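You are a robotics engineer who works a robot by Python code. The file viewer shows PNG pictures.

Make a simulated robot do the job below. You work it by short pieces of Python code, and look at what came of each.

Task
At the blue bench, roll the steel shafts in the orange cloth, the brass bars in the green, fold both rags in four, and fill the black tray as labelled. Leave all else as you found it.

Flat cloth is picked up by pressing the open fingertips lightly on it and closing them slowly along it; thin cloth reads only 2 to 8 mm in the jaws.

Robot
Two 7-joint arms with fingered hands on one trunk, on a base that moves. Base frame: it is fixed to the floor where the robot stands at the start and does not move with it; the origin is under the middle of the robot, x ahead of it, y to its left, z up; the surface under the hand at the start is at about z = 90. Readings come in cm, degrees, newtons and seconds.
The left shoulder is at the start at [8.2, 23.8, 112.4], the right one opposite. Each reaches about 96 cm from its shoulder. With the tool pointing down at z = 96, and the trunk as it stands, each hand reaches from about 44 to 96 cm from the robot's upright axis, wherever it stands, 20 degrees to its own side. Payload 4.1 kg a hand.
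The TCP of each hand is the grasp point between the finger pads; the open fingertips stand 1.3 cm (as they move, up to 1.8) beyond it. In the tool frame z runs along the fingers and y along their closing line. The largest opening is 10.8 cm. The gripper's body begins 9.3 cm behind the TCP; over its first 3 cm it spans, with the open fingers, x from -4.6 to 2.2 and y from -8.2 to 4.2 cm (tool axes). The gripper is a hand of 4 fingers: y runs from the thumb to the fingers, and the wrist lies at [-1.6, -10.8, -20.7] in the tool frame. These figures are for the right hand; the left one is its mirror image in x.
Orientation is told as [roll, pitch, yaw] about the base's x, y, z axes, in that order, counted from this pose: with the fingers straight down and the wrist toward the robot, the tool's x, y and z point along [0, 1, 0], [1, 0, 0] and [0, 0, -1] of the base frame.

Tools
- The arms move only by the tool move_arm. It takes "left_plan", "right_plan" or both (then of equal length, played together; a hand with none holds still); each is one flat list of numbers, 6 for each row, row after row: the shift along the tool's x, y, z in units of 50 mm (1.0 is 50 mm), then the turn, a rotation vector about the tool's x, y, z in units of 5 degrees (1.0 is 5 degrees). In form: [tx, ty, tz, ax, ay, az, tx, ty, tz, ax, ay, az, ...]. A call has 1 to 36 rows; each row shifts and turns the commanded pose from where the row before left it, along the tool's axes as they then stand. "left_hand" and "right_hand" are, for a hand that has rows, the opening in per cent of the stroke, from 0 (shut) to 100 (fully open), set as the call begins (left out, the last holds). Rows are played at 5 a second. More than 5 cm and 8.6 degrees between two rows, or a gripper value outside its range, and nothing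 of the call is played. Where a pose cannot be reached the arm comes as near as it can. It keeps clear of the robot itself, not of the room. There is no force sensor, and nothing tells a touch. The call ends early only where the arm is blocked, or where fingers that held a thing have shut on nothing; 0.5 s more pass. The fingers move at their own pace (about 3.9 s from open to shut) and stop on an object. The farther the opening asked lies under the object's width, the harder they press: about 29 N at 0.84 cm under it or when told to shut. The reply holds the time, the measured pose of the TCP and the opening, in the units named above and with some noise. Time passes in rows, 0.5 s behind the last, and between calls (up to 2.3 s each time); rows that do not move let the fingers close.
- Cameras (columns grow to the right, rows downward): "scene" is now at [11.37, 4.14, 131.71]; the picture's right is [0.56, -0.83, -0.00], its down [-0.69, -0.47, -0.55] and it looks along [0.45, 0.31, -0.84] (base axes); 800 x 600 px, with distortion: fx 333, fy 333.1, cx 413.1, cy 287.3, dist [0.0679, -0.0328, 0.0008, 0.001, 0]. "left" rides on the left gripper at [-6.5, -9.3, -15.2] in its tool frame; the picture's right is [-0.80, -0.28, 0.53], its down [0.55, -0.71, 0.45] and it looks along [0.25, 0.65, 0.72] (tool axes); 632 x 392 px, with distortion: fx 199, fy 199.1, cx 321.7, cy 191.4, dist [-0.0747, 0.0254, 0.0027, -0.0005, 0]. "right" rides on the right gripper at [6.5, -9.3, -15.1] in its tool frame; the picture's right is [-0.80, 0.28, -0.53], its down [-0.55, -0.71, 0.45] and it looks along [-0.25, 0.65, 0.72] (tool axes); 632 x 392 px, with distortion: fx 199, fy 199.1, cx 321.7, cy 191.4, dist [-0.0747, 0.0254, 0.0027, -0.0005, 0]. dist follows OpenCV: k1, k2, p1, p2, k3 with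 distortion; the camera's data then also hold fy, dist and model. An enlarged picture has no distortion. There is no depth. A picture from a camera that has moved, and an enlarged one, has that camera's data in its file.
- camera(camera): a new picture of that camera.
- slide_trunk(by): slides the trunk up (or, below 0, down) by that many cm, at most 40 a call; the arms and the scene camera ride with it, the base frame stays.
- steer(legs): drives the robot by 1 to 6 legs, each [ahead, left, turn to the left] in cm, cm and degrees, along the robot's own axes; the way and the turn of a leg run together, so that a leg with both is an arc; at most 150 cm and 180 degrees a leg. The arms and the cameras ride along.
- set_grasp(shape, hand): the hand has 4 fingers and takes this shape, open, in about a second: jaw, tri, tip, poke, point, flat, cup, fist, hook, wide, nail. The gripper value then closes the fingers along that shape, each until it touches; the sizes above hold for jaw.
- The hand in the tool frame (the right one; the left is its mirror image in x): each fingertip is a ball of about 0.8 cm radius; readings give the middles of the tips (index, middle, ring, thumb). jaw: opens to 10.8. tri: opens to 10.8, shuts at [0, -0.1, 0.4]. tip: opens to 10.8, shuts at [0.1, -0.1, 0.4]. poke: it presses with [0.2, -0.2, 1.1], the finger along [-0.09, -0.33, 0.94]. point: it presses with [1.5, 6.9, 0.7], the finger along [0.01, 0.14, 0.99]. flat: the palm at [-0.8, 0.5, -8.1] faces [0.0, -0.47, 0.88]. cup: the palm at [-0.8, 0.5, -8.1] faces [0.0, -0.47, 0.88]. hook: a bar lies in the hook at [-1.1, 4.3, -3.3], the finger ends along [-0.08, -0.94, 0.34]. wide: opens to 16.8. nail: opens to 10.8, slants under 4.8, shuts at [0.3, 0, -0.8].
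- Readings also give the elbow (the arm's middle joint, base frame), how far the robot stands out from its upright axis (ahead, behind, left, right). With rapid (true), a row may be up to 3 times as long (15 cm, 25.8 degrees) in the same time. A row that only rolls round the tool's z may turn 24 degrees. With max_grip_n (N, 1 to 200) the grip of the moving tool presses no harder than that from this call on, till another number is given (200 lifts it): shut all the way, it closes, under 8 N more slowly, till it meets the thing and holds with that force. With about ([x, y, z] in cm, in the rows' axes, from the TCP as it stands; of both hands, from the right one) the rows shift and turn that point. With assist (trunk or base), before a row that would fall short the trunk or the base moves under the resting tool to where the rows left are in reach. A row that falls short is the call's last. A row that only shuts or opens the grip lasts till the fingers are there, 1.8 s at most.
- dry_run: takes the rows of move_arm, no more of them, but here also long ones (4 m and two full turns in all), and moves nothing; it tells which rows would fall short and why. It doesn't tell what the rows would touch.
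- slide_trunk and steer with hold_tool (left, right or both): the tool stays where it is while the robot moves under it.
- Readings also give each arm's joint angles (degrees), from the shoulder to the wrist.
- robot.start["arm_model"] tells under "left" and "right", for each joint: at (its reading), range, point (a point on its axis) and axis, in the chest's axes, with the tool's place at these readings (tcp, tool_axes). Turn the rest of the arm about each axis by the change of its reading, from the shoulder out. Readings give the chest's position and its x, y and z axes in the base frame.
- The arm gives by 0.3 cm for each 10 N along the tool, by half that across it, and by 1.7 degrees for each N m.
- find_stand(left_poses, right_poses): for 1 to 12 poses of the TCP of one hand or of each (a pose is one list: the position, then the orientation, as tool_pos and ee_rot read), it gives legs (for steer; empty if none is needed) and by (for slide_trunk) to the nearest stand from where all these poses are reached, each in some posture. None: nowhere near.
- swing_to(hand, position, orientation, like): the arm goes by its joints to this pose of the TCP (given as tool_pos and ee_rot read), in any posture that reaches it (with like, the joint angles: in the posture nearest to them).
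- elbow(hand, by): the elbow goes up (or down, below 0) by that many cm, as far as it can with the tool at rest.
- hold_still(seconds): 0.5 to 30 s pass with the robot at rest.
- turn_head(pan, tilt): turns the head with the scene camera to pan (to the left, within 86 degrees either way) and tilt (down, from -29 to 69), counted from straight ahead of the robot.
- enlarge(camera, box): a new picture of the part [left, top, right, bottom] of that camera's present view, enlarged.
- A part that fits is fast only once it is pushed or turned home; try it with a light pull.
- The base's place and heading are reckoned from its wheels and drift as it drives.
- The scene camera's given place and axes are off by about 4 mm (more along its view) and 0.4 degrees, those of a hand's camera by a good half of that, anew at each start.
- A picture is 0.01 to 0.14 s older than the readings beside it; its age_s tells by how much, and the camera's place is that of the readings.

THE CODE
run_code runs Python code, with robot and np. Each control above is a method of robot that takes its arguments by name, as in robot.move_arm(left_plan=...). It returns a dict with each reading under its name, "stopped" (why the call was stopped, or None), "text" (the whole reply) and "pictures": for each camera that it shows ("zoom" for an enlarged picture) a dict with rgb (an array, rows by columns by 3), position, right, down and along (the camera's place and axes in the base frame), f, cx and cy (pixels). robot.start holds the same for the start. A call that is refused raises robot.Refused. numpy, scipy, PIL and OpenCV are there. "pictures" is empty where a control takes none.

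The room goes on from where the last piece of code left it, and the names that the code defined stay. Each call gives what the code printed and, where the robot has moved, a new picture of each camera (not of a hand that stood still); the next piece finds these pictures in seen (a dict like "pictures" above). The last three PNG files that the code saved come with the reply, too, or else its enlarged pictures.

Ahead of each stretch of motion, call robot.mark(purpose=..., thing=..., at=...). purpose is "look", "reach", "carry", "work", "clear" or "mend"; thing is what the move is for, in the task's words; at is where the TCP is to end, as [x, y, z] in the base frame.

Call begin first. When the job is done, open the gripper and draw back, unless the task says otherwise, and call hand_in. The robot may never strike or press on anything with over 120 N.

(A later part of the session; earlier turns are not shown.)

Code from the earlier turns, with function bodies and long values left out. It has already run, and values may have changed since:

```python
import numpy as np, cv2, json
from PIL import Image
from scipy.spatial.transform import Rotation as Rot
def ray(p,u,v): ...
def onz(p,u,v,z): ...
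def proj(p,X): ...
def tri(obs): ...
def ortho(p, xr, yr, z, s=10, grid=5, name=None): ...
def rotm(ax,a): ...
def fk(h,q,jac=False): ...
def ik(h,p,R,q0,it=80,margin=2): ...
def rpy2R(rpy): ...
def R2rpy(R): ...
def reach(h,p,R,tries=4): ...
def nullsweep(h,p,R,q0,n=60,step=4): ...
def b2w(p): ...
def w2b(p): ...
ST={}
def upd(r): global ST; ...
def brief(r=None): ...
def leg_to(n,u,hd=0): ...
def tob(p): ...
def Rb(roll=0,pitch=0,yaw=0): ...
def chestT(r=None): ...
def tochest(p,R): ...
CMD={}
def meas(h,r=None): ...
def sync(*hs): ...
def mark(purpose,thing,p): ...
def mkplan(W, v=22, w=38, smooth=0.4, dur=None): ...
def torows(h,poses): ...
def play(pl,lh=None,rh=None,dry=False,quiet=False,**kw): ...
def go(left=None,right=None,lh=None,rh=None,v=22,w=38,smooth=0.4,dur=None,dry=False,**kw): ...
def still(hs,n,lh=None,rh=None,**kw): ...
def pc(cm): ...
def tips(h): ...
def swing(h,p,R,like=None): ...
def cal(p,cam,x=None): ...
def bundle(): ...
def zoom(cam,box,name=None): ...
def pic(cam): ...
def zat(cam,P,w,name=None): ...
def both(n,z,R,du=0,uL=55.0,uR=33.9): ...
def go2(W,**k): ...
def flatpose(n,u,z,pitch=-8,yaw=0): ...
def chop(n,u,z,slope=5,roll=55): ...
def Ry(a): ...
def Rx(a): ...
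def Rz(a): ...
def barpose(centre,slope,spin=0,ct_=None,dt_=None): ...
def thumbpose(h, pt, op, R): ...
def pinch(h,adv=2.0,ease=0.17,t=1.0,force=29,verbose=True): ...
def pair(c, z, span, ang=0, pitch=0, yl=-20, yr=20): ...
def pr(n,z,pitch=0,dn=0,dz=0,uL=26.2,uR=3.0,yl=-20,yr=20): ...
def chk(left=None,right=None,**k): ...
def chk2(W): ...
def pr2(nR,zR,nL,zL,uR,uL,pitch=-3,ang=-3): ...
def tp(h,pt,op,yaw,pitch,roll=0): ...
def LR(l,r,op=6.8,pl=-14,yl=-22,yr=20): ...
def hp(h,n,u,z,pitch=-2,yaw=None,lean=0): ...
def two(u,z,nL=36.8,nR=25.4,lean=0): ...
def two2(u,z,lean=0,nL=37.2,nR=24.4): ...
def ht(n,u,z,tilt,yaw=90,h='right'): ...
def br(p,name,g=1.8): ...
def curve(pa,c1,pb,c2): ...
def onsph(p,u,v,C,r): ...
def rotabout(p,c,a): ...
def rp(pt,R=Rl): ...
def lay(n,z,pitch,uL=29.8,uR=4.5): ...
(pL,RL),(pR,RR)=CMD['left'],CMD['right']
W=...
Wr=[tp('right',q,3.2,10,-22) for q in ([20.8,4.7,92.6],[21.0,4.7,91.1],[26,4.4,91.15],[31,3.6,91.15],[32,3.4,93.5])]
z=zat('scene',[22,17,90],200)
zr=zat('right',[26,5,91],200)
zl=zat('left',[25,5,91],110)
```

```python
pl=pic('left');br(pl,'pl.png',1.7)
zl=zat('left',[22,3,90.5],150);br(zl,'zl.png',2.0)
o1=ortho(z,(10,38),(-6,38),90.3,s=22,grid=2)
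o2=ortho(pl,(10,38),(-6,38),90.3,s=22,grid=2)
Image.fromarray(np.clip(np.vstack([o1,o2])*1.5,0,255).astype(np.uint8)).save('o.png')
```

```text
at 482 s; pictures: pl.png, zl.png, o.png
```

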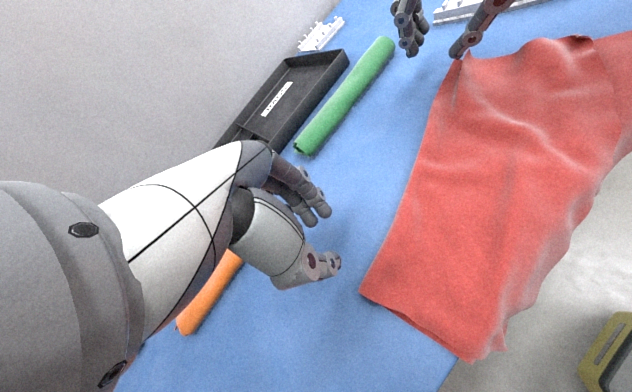

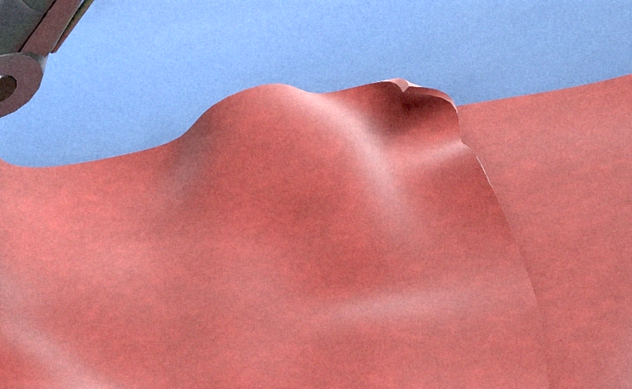

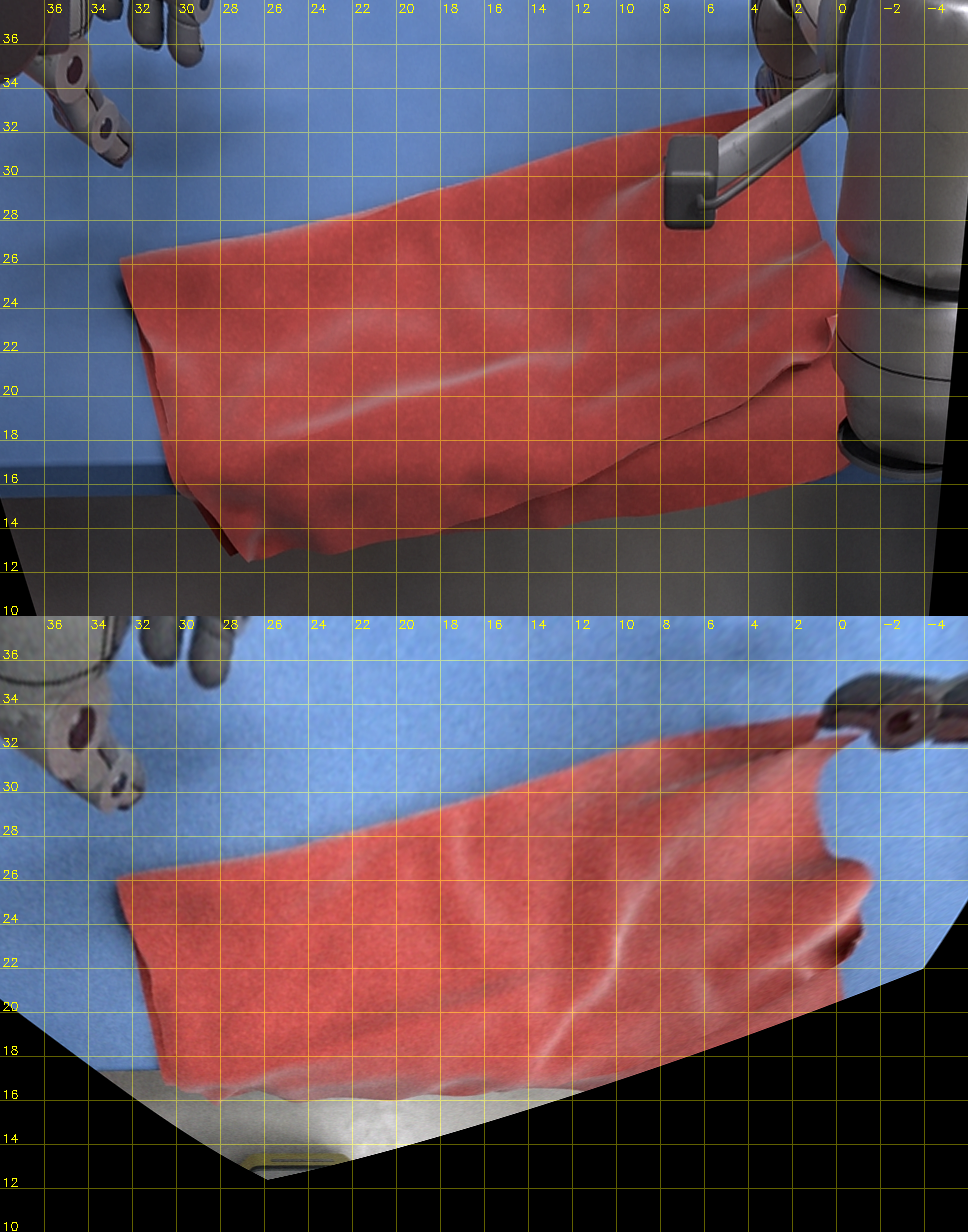

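```python
Wr=[tp('right',[23.0,1.6,93.3],3.2,12,-20)]
chk(right=Wr+[tp('right',[18,1,91.05],3.2,12,-20)])
mark('work','red rag: match the right corners',Wr[-1][0])
go(right=Wr,v=14)
zr=zat('right',[21,2,90.5],170);br(zr,'zr.png',2.0)
zl=zat('left',[21,2,90.5],110);br(zl,'zl.png',2.0)
o1=ortho(zr,(13,29),(-5,9),90.3,s=40,grid=1)
Image.fromarray(np.clip(o1*1.8,0,255).astype(np.uint8)).save('o.png')
```

```text
right t 483.1 at [24.96, 2.04, 94.26] err [-0.08, -0.12, -0.09] [0.1, -0.2, -0.1] open 3.33 elb [ -3.8  -34.66 110.2 ] q [38, 43, -73, 117, -10, -68, 83]
at 483 s; pictures: scene, right, zr.png, zl.png, o.png
```

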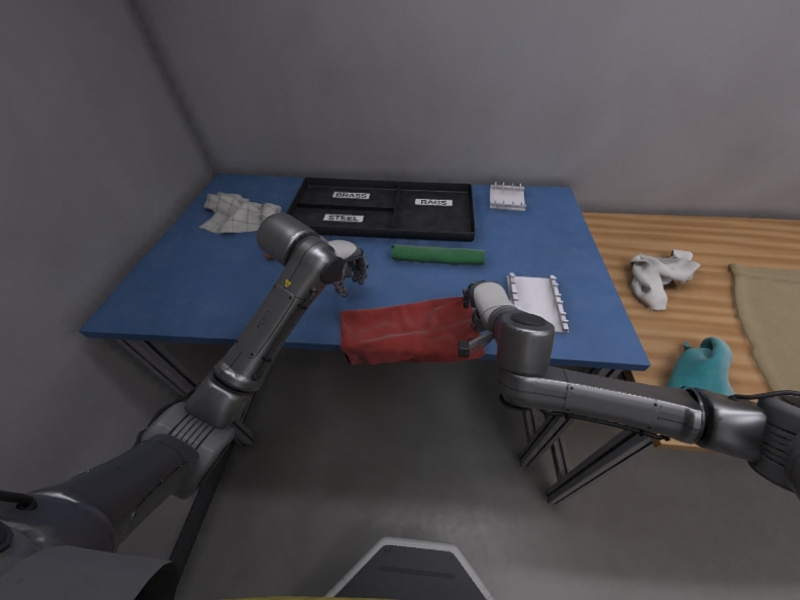

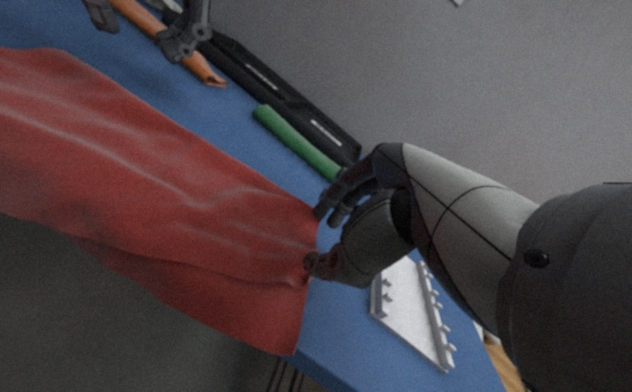

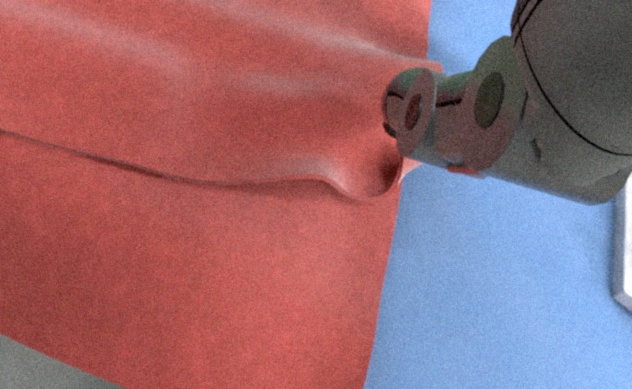

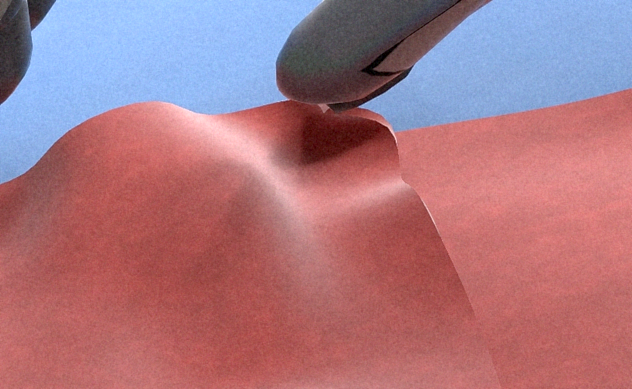

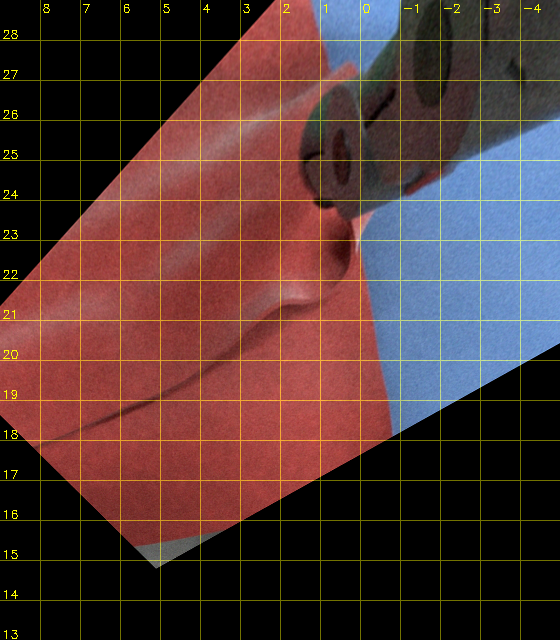

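```python
Wr=[tp('right',q,3.2,12,-20) for q in ([22.5,1.5,91.1],[22.3,1.5,91.02],[17.9,1.0,91.02],[17.8,1.0,93.5])]
go(right=Wr,v=[6,4,4.5,8],smooth=0.2)
z=zat('scene',[22,17,90],200);br(z,'z.png',1.5)
zr=zat('right',[20,4,90.5],260);br(zr,'zr.png',2.0)
pl=pic('left')
o1=ortho(z,(10,38),(-6,38),90.3,s=22,grid=2)
Image.fromarray(np.clip(o1*1.5,0,255).astype(np.uint8)).save('o.png')
```

```text
right t 485.6 at [19.78, 1.43, 94.45] err [-0.06, -0.13, -0.1] [0.1, -0.1, -0.1] open 3.43 elb [ -6.05 -36.15 109.4 ] q [34, 45, -75, 125, -14, -73, 84]
at 486 s; pictures: scene, right, z.png, zr.png, o.png
```

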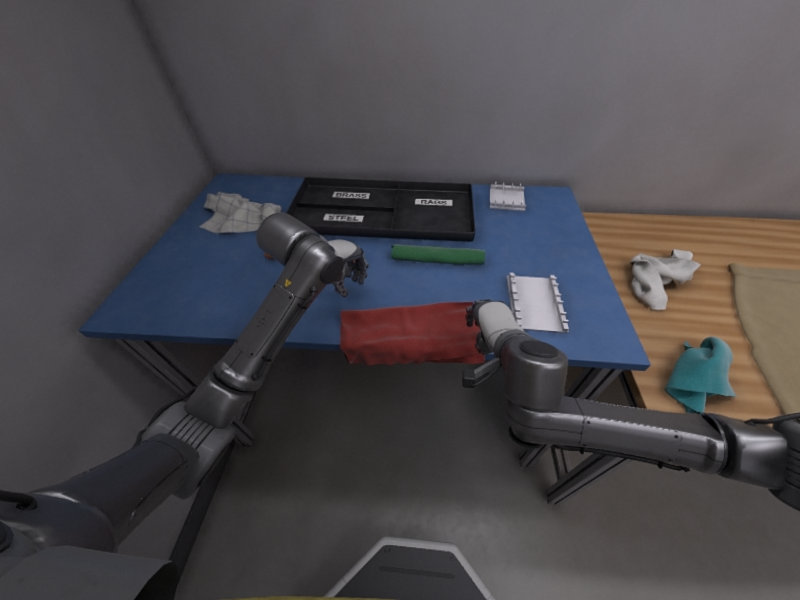

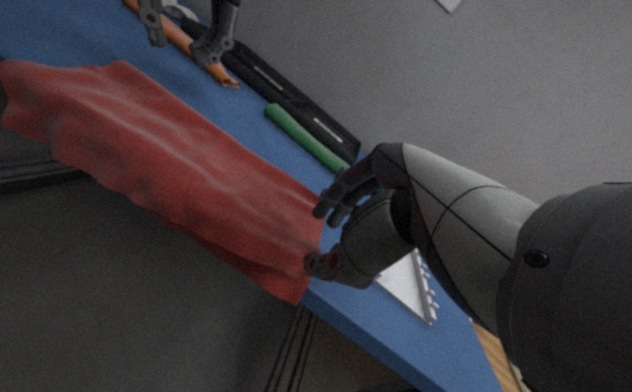

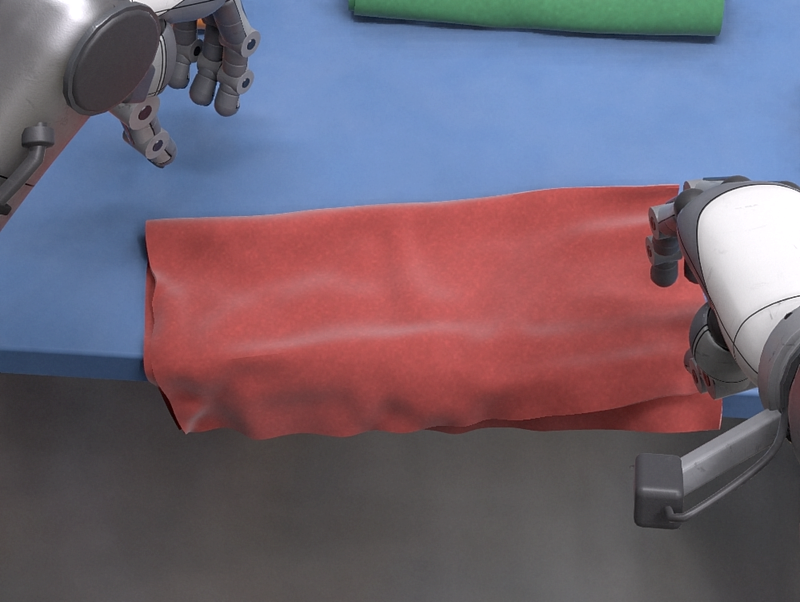

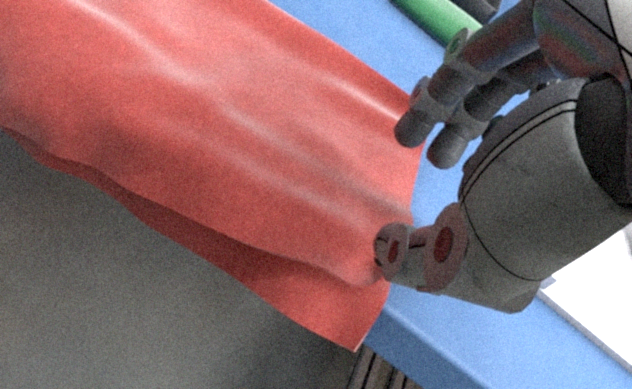

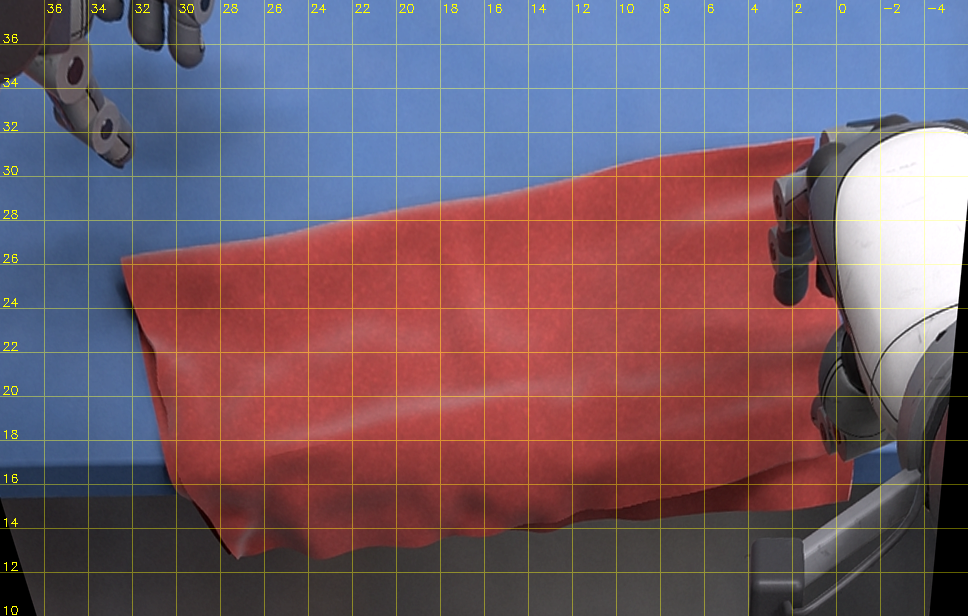

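```python
def Rs(roll,pitch=-70,yaw=8):
    # right hand pointing ahead, thumb under; roll>0 turns the fingers to the left (+u)
    R=Rz(yaw)@Ry(pitch)@Rb()
    return Rot.from_rotvec(-np.radians(roll)*R[:,2]).as_matrix()@R
print(np.round(Rs(90),2))
OS=5.5
S=[tp('right',q,OS,8,-70) for q in ([10.5,13.0,87],[13.5,14.1,84.8],[16.9,14.6,85.0],[16.45,14.6,86.8],[16.35,14.55,88.8])]
for s in S: print(s[0])
Cpos=np.array([26.8,16.4])
def LC(n,u,z,yaw=-80,lean=0): return hp('left',n,u,z,yaw=yaw,lean=lean)
Wr=[(np.array([12,7,96.]),Rz(8)@Ry(-50)@Rb())]+S+[(np.array([16.6,14.6,92.3]),Rs(0))]
Wl=[LC(27,22,96,-55)]+[LC(26.8,16.4,93.5)]*2+[LC(26.8,16.4,91.2)]*4
Wr+=[(np.array([16.5,8,104.]),Rs(0,-65,4)),(np.array([16.3,-3,110.5]),Rs(0,-60,0)),(np.array([16.3,-1,105.5]),Rs(10,-60,0)),(np.array([16.3,8,97]),Rs(50,-65,0)),(np.array([16.3,14,91.5]),Rs(80,-70,0))]
Wl+=[LC(27.2,8,102,-85),LC(27.2,-3,108.5,-90),LC(27.2,-1,103.5,-90),LC(27.2,7.5,96,-90,-12),LC(27.2,12.5,92.2,-90,-22)]
for k in range(1,len(Wr)+1):
    try: chk(left=Wl[:k],right=Wr[:k])
    except RuntimeError: print('fail',k);break
else: print('ok')
```

```text
[[-0.34 -0.14  0.93]
 [-0.05  0.99  0.13]
 [-0.94  0.   -0.34]]
[11.39 13.43 90.37]
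[14.39 14.53 88.17]
[17.79 15.03 88.37]
[17.34 15.03 90.17]
[17.24 14.98 92.17]
ok
at 486 s; pictures: scene
```

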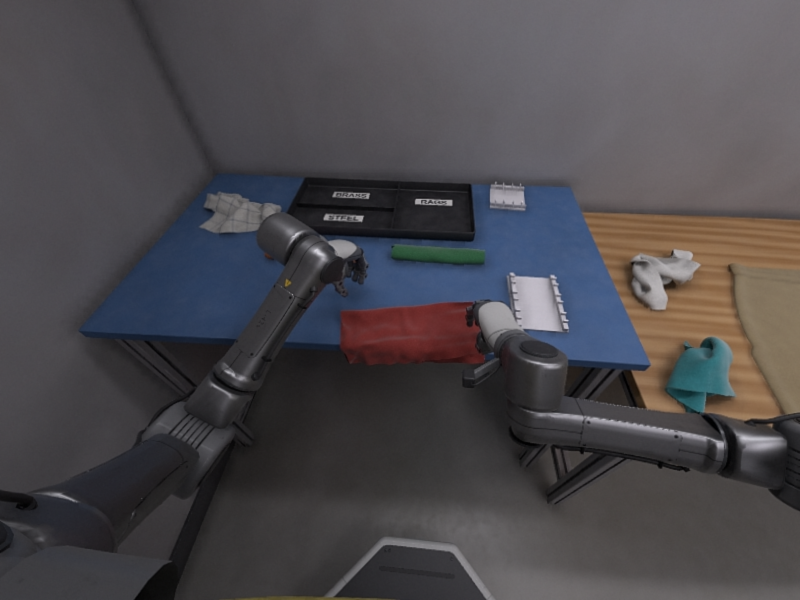

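```python
OS=6.0
S=[tp('right',q,OS,8,-70) for q in ([9.5,12.0,87.5],[13.0,14.1,84.8],[16.9,14.6,85.0],[16.45,14.6,86.8],[16.35,14.55,88.8])]
Wr=[tp('right',q,3.3,12,-20) for q in ([20.1,1.4,92.0],[20.0,1.4,91.03],[17.7,1.0,91.03],[16.5,1.2,92.2])]
mark('work','red rag: match the right corners',Wr[-1][0])
go(right=Wr,v=[8,5,4.5,8],smooth=0.2)
Wr=[(np.array([12.5,6,95.]),Rz(10)@Ry(-45)@Rb()),S[0],S[1]]
Wl=[LC(28,24,96,-50),LC(27,18,95,-74),LC(26.8,16.4,93.5)]
chk(left=Wl,right=Wr)
mark('reach','red rag: middle line',S[1][0])
go(left=Wl,right=Wr,lh=pc(4.4),rh=pc(OS),v=[14,14,9])
zr=zat('right',[16,14,88],240);br(zr,'zr.png',2.0)
zl=zat('left',[24,16,90.5],260);br(zl,'zl.png',2.0)
z=zat('scene',[22,17,90],200);br(z,'z.png',1.5)
print(tips('right'),tips('left'))
```

```text
right t 487.7 at [18.52, 1.68, 93.14] err [-0.06, -0.1, -0.13] [0.1, 0.0, -0.1] open 3.4 elb [ -7.04 -35.95 108.4 ] q [32, 44, -76, 124, -17, -73, 84]
left t 490.5 at [26.72, 16.41, 93.39] err [-0.08, 0.01, -0.11] [-0.0, 0.0, -0.3] open 4.45 elb [ -2.59  44.33 104.2 ] q [34, 21, -28, 99, 60, -83, -33]
right t 490.5 at [13.87, 14.51, 88.35] err [-0.1, -0.06, -0.06] [0.0, -0.1, -0.0] open 5.85 elb [-12.37 -20.95  97.6 ] q [22, 18, -87, 78, -88, -84, 121]
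[[15.31 15.64 91.72]
 [15.68 13.75 91.77]
 [15.51 12.   91.86]
 [12.91 13.97 84.67]] [[26.47 13.3  93.16]
 [28.15 13.62 93.14]
 [29.86 13.95 93.49]
 [26.43 19.37 92.97]]
at 491 s; pictures: scene, right, left, zr.png, zl.png, z.png
```

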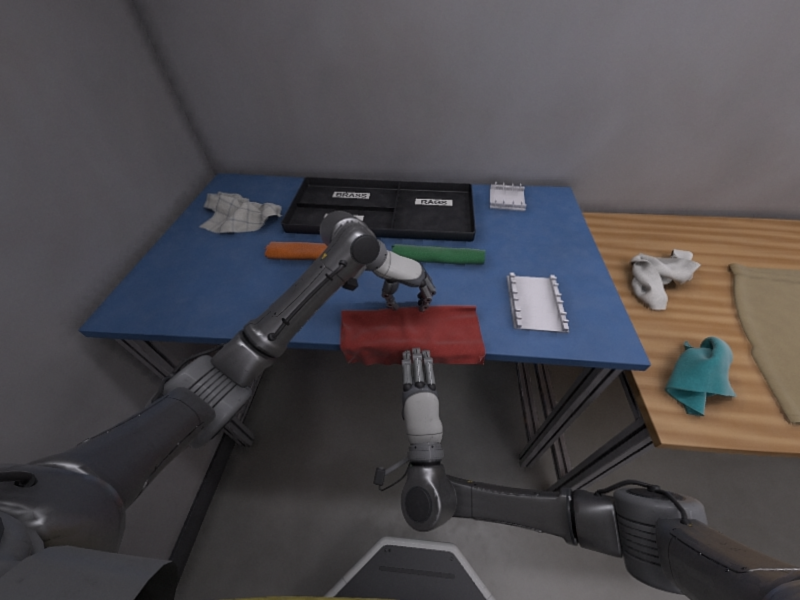

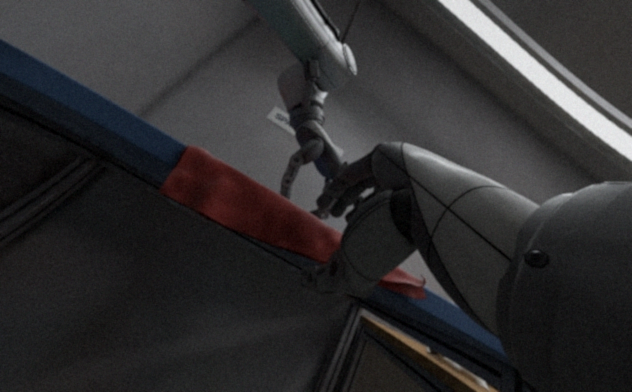

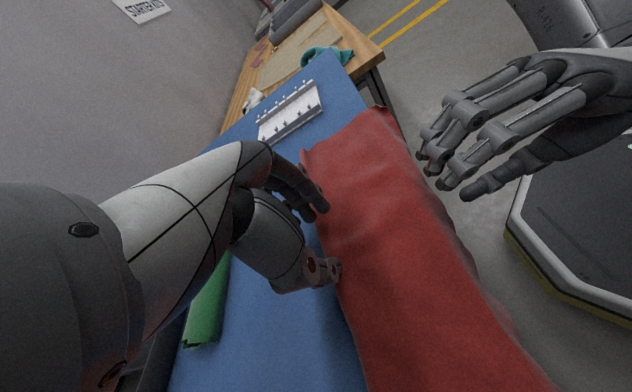

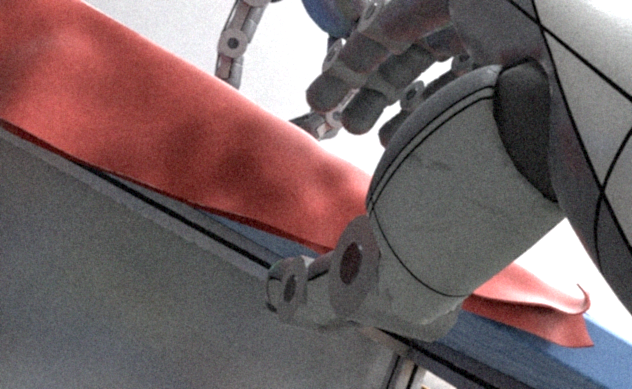

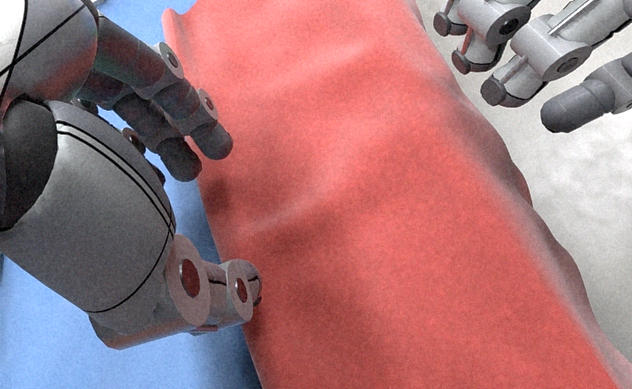

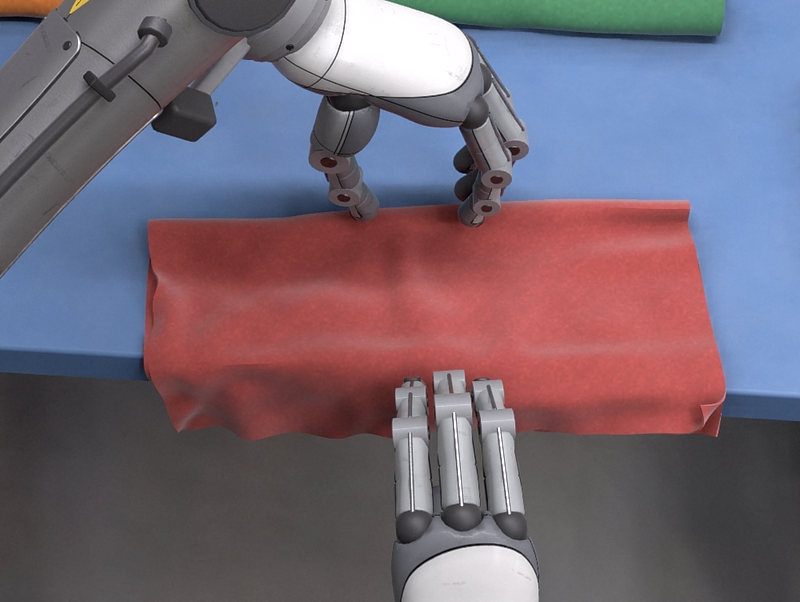

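```python
LP=LC(26.55,16.15,91.13,-82)
Wl=[LC(26.55,16.15,92,-82),LP,LP]
Wr=[S[2],S[3],S[4]]
mark('reach','red rag: middle line',S[4][0])
go(left=Wl,right=Wr,v=[6,5,5],smooth=0.3)
zr=zat('right',[16,14,89],240);br(zr,'zr.png',2.0)
zl=zat('left',[16,14,89],130);br(zl,'zl.png',2.0)
print(tips('right'),tips('left'))
```

```text
left t 492.7 at [26.54, 16.2, 91.41] err [-0.01, 0.05, 0.28] [0.3, 0.1, 0.2] open 4.35 elb [ -2.99  43.72 103.6 ] q [34, 20, -28, 96, 60, -82, -36]
right t 492.7 at [17.19, 14.93, 92.36] err [-0.13, -0.09, -0.05] [-0.1, 0.2, 0.0] open 5.88 elb [-10.34 -21.49  98.6 ] q [25, 19, -83, 83, -85, -80, 116]
[[18.65 16.07 95.72]
 [19.02 14.17 95.77]
 [18.85 12.43 95.87]
 [16.21 14.38 88.68]] [[26.21 13.09 91.16]
 [27.9  13.37 91.15]
 [29.61 13.65 91.49]
 [26.32 19.17 91.  ]]
at 493 s; pictures: scene, right, left, zr.png, zl.png
```

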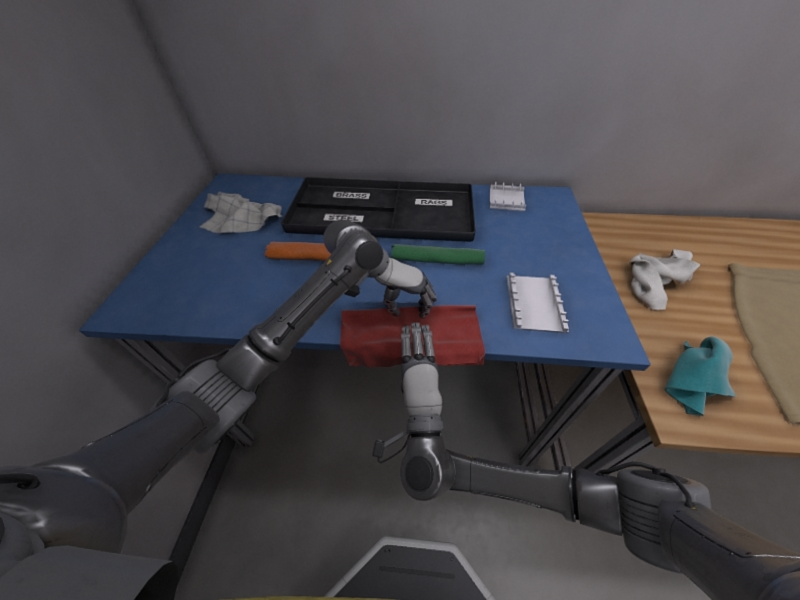

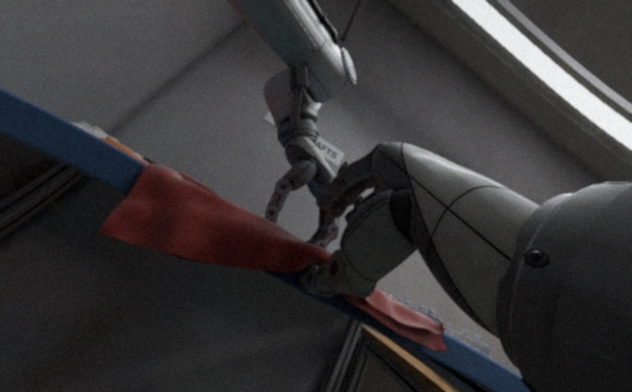

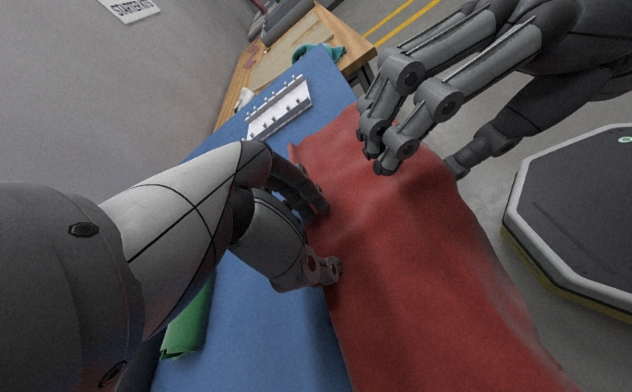

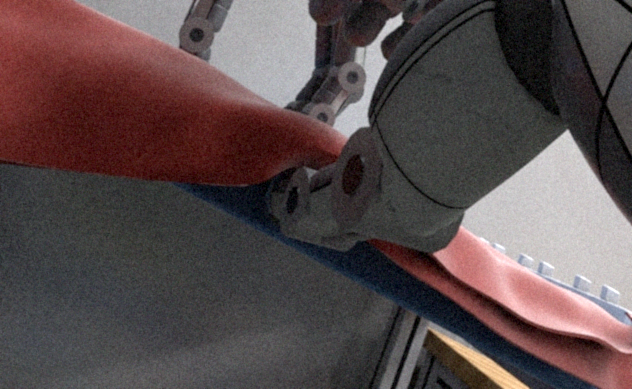

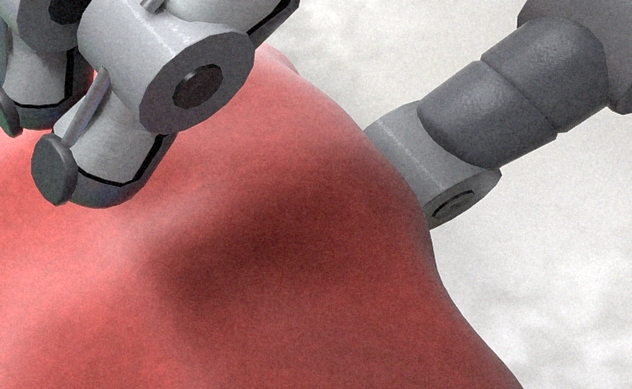

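```python
go(right=[(np.array([16.75,14.65,91.5]),Rs(0)),(None,None)],dur=[2.0,0.4],smooth=0.2,rh=0)
print(ST['right_fingertips'])
pinch('left',adv=2.3,t=1.35,ease=0.22)
zr=zat('right',[16,14,90],240);br(zr,'zr.png',2.0)
zl=zat('left',[22,14,91],260);br(zl,'zl.png',2.0)
z=zat('scene',[22,17,90],200);br(z,'z.png',1.5)
```

```text
right t 498.6 at [16.63, 14.6, 91.44] err [-0.12, -0.05, -0.06] [-0.0, 0.1, -0.1] open 0.0 elb [-10.78 -21.56  98.4 ] q [24, 19, -84, 82, -86, -81, 117]
[[1.13, 0.14, 0.43], [-0.9, 0.25, 0.43], [-2.72, 0.02, 0.16], [0.13, -0.89, 0.5]]
left t 501.8 at [26.82, 13.92, 91.43] err [-0.05, 0.05, 0.08] [-0.1, 0.2, -0.2] open 0.0 elb [ -2.3   42.25 103.7 ] q [35, 18, -30, 95, 59, -81, -35]
[[-0.85, -0.19, 0.31], [0.9, -0.24, 0.33], [2.64, 0.07, 0.22], [0.03, -1.6, 0.2]]
at 503 s; pictures: scene, right, left, zr.png, zl.png, z.png
```

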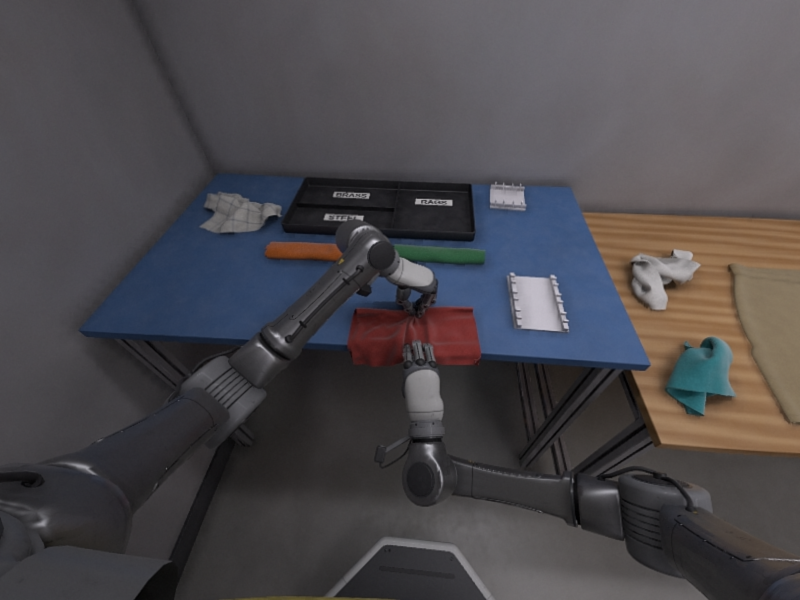

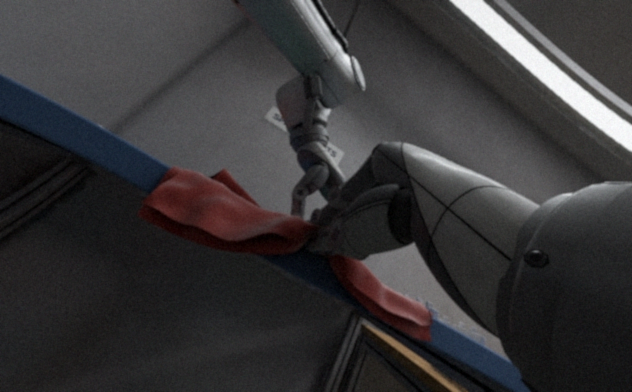

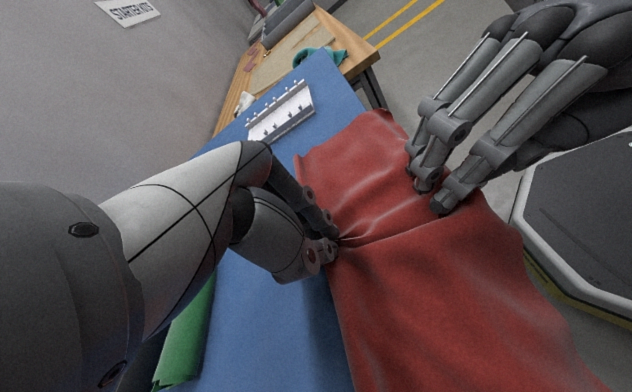

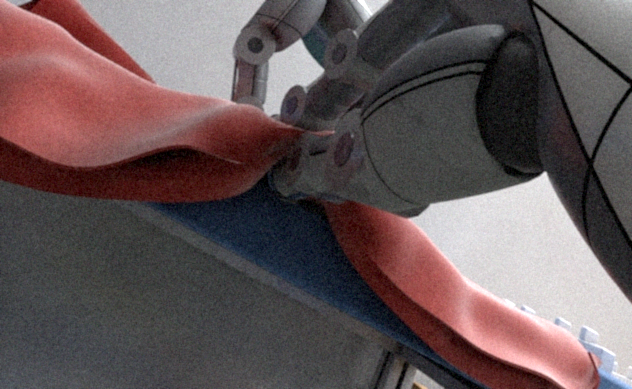

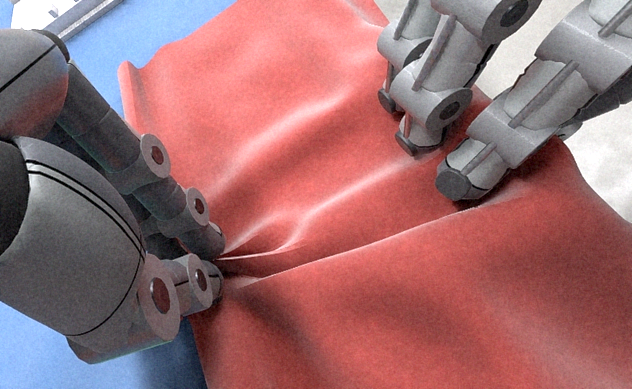

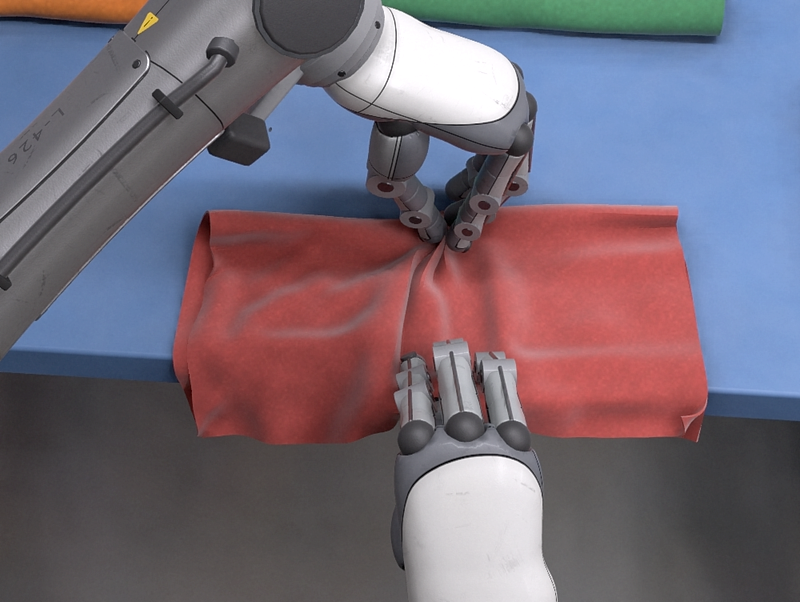

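```python
Wr=[(np.array([16.6,14.3,95.5]),Rs(0,-68,6)),(np.array([16.4,8,103.5]),Rs(0,-65,3)),(np.array([16.2,-3,110.5]),Rs(0,-60,0))]
Wl=[LC(26.9,13.6,94.3,-84),LC(26.9,7.4,102,-87),LC(26.8,-3.5,109,-90)]
chk(left=Wl,right=Wr)
mark('work','red rag: second fold',Wl[-1][0])
go(left=Wl,right=Wr,v=[7,12,13],smooth=0.5)
z=zat('scene',[21,-3,101],170);br(z,'z.png',1.6)
zr=zat('right',[20,-3,102],330);br(zr,'zr.png',2.0)
zl=zat('left',[21,-3,101],300);br(zl,'zl.png',2.0)
```

```text
left t 506.3 at [26.63, -3.6, 108.95] err [-0.17, -0.1, -0.05] [0.2, 0.0, -0.0] open 0.0 elb [  9.03  33.96 117.1 ] q [63, 13, -42, 90, 71, -80, -18]
right t 506.3 at [16.32, -3.18, 110.44] err [0.12, -0.18, -0.06] [-0.0, -0.1, 0.3] open 0.0 elb [-12.49 -37.27 105.9 ] q [22, 45, -71, 132, -63, -82, 88]
at 508 s; pictures: scene, right, left, z.png, zr.png, zl.png
```

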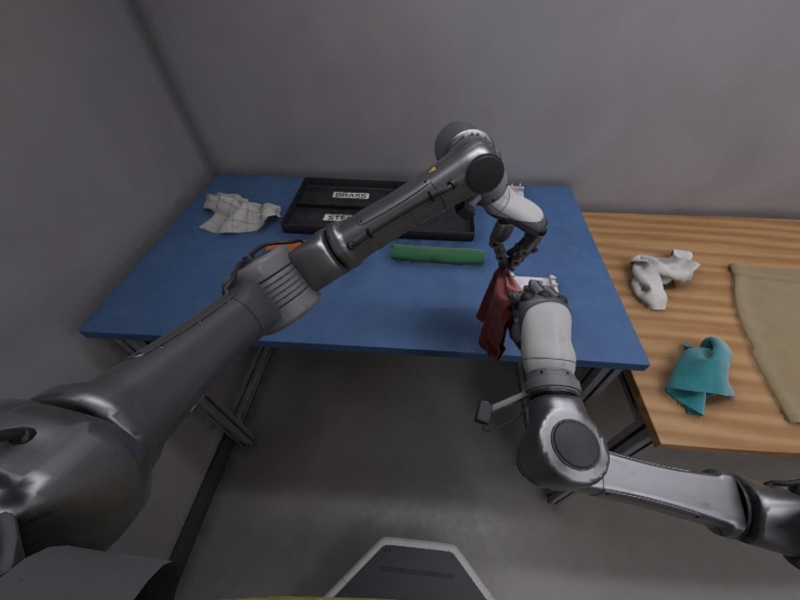

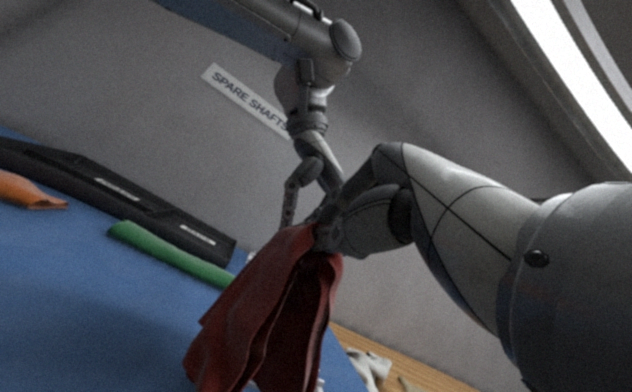

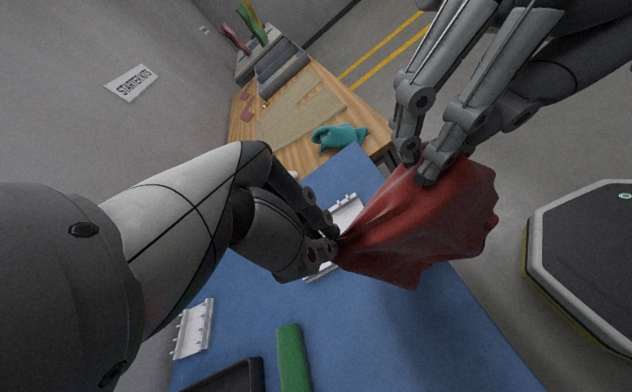

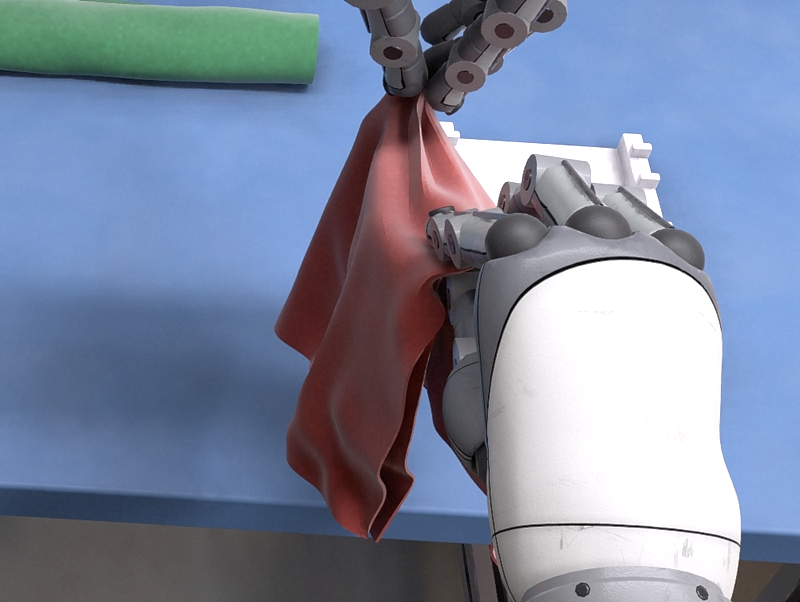

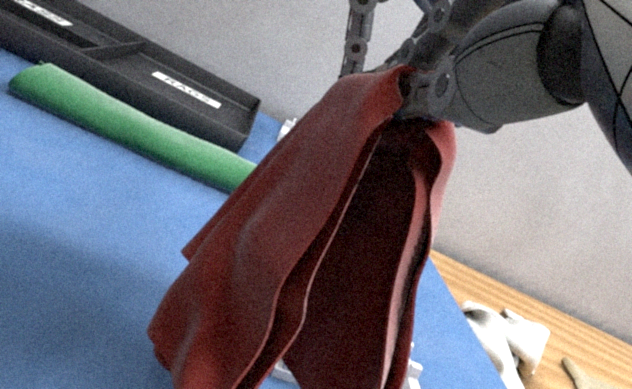

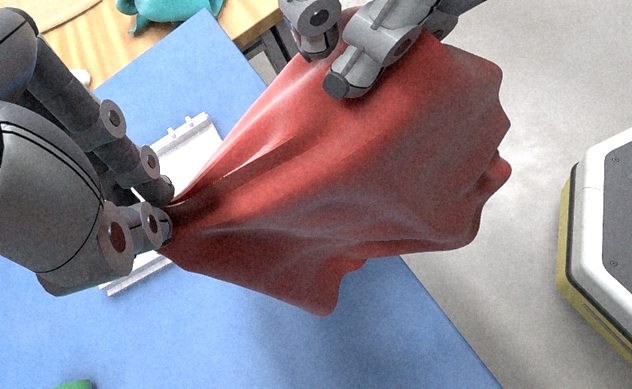

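```python
print('crease end L',tri([(z,276,331),(zl,330,316),(zr,182,255)]))
zr2=zat('right',[17,-3,96],260);br(zr2,'zr.png',2.4)
print(tri([(z,288,460),(zl,478,240)]),tri([(z,368,538),(zl,510,172)]))
```

```text
crease end L (array([23.85,  1.48, 94.83]), [0.18, 0.19, 0.07])
(array([15.24,  1.6 , 97.29]), [0.11, 0.11]) (array([11.82, -0.96, 97.29]), [0.53, 0.53])
at 511 s; pictures: zr.png
```

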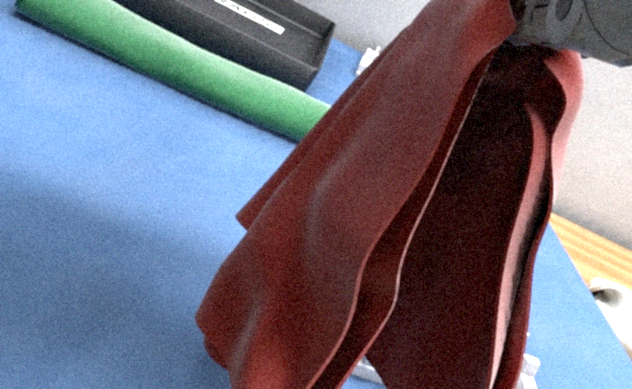

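```python
Wr=[(np.array([18.8,-3.5,104.8]),Rs(5,-62,0)),(np.array([18.6,5,103.3]),Rs(25,-64,0)),(np.array([17.7,13,97.8]),Rs(55,-66,0)),(np.array([17.1,19.5,92.4]),Rs(80,-68,0))]
Wl=[LC(29.1,-3.9,104.2,-90),LC(28.9,4.4,102.7,-90,-6),LC(28.0,12.2,97.4,-90,-14),LC(27.4,18.2,92.3,-90,-22)]
chk(left=Wl,right=Wr)
mark('work','red rag: second fold',Wl[-1][0])
go(left=Wl,right=Wr,v=[10,11,10,8],smooth=0.5)
z=zat('scene',[22,12,91],150);br(z,'z.png',1.6)
zr=zat('right',[20,12,91],330);br(zr,'zr.png',2.0)
zl=zat('left',[22,12,91],300);br(zl,'zl.png',2.0)
```

```text
left t 518.4 at [27.37, 18.27, 92.3] err [-0.03, 0.07, 0.0] [0.1, -0.1, -0.2] open 0.0 elb [ -3.03  49.92 106.4 ] q [34, 30, -28, 88, 94, -69, -60]
right t 518.4 at [17.07, 19.42, 92.29] err [-0.03, -0.08, -0.11] [-0.1, -0.0, -0.1] open 0.0 elb [  0.2  -23.97 107.  ] q [44, 26, -98, 103, -48, -60, 37]
at 520 s; pictures: scene, right, left, z.png, zr.png, zl.png
```

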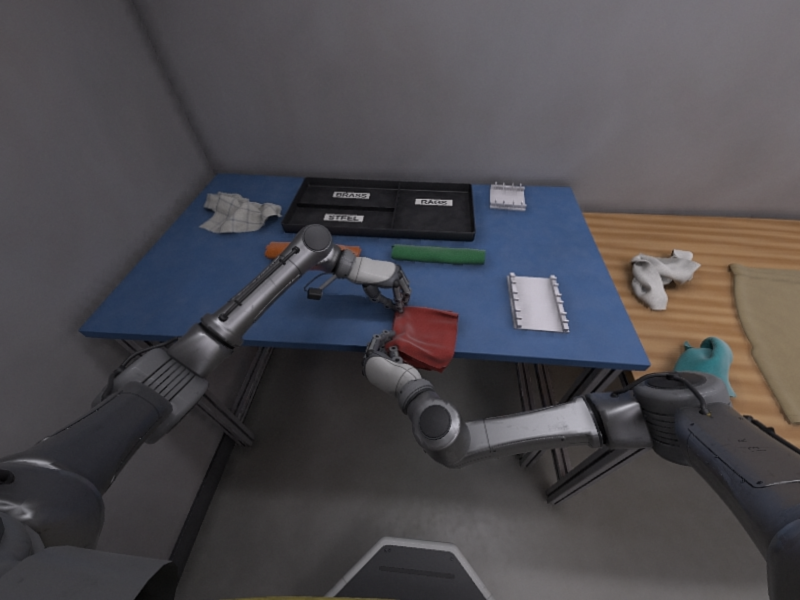

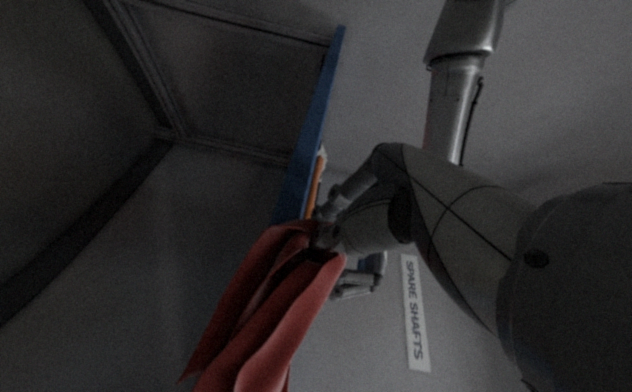

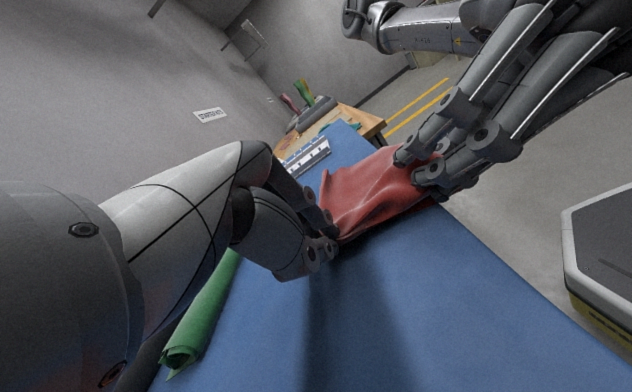

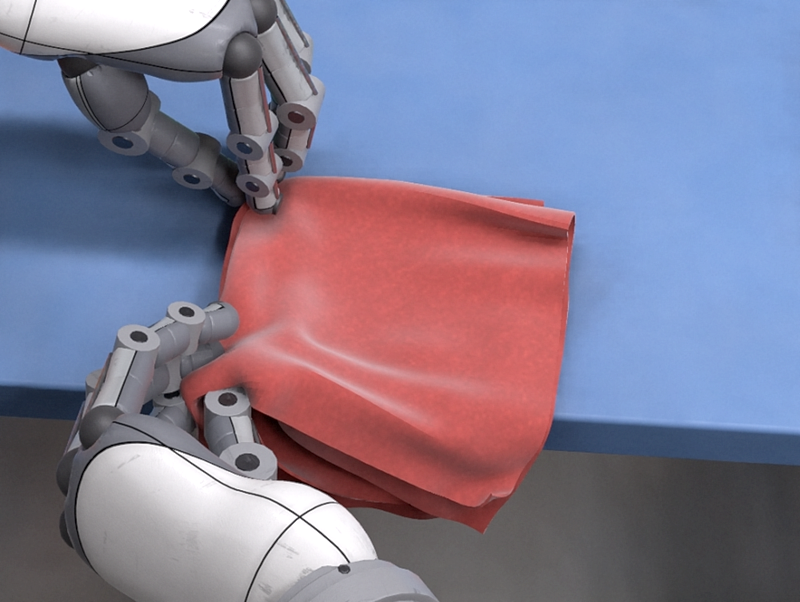

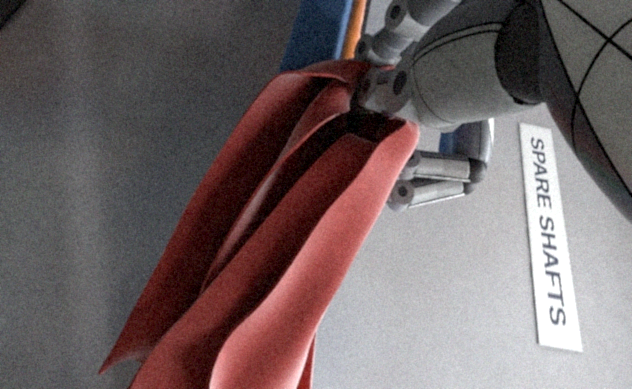

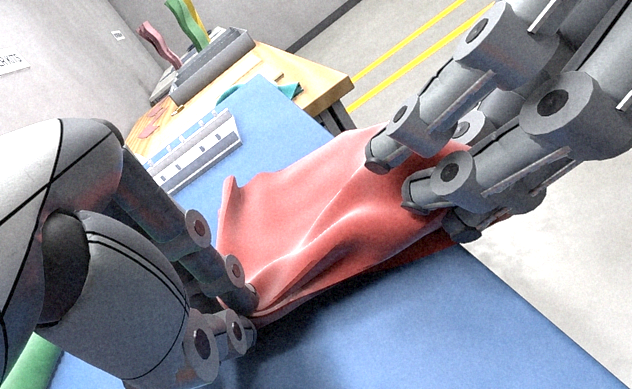

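```python
pR,RR=CMD['right'];pL,RL=CMD['left']
mark('clear','red rag',[9,19,94])
Wr=[(pR+[0,0.6,-0.1],RR),(pR+[-4.5,0.3,0.0],RR),(pR+[-8,0,2.5],RR)]
go(right=Wr,rh=pc(2.6),dur=[0.9,0.7,0.4],smooth=0.3)
Wl=[(pL+[0,1.0,0.05],RL),LC(27.4,22.6,91.8,-90,-8),LC(27.4,24.5,96,-80,-4)]
go(left=Wl,lh=pc(3.2),dur=[1.0,0.6,0.5],smooth=0.3)
z=zat('scene',[22,12,91],150);br(z,'z.png',1.6)
p=pic('scene');o1=ortho(p,(10,88),(-10,90),90.3,s=10);Image.fromarray(np.clip(o1*1.4,0,255).astype(np.uint8)).save('o.png')
zw=zat('scene',[62,72,91],130);br(zw,'zw.png',1.5)
```

```text
right t 523.4 at [9.03, 19.42, 94.84] err [-0.07, -0.08, -0.06] [-0.0, 0.3, 0.0] open 2.86 elb [ -2.11 -23.66 104.7 ] q [40, 24, -102, 114, -49, -71, 28]
left t 527.3 at [27.41, 24.62, 95.89] err [0.01, 0.12, -0.11] [0.0, 0.1, -0.3] open 3.13 elb [ -2.72  54.54 110.1 ] q [37, 39, -32, 101, 79, -72, -36]
at 527 s; pictures: scene, right, left, z.png, o.png, zw.png
```

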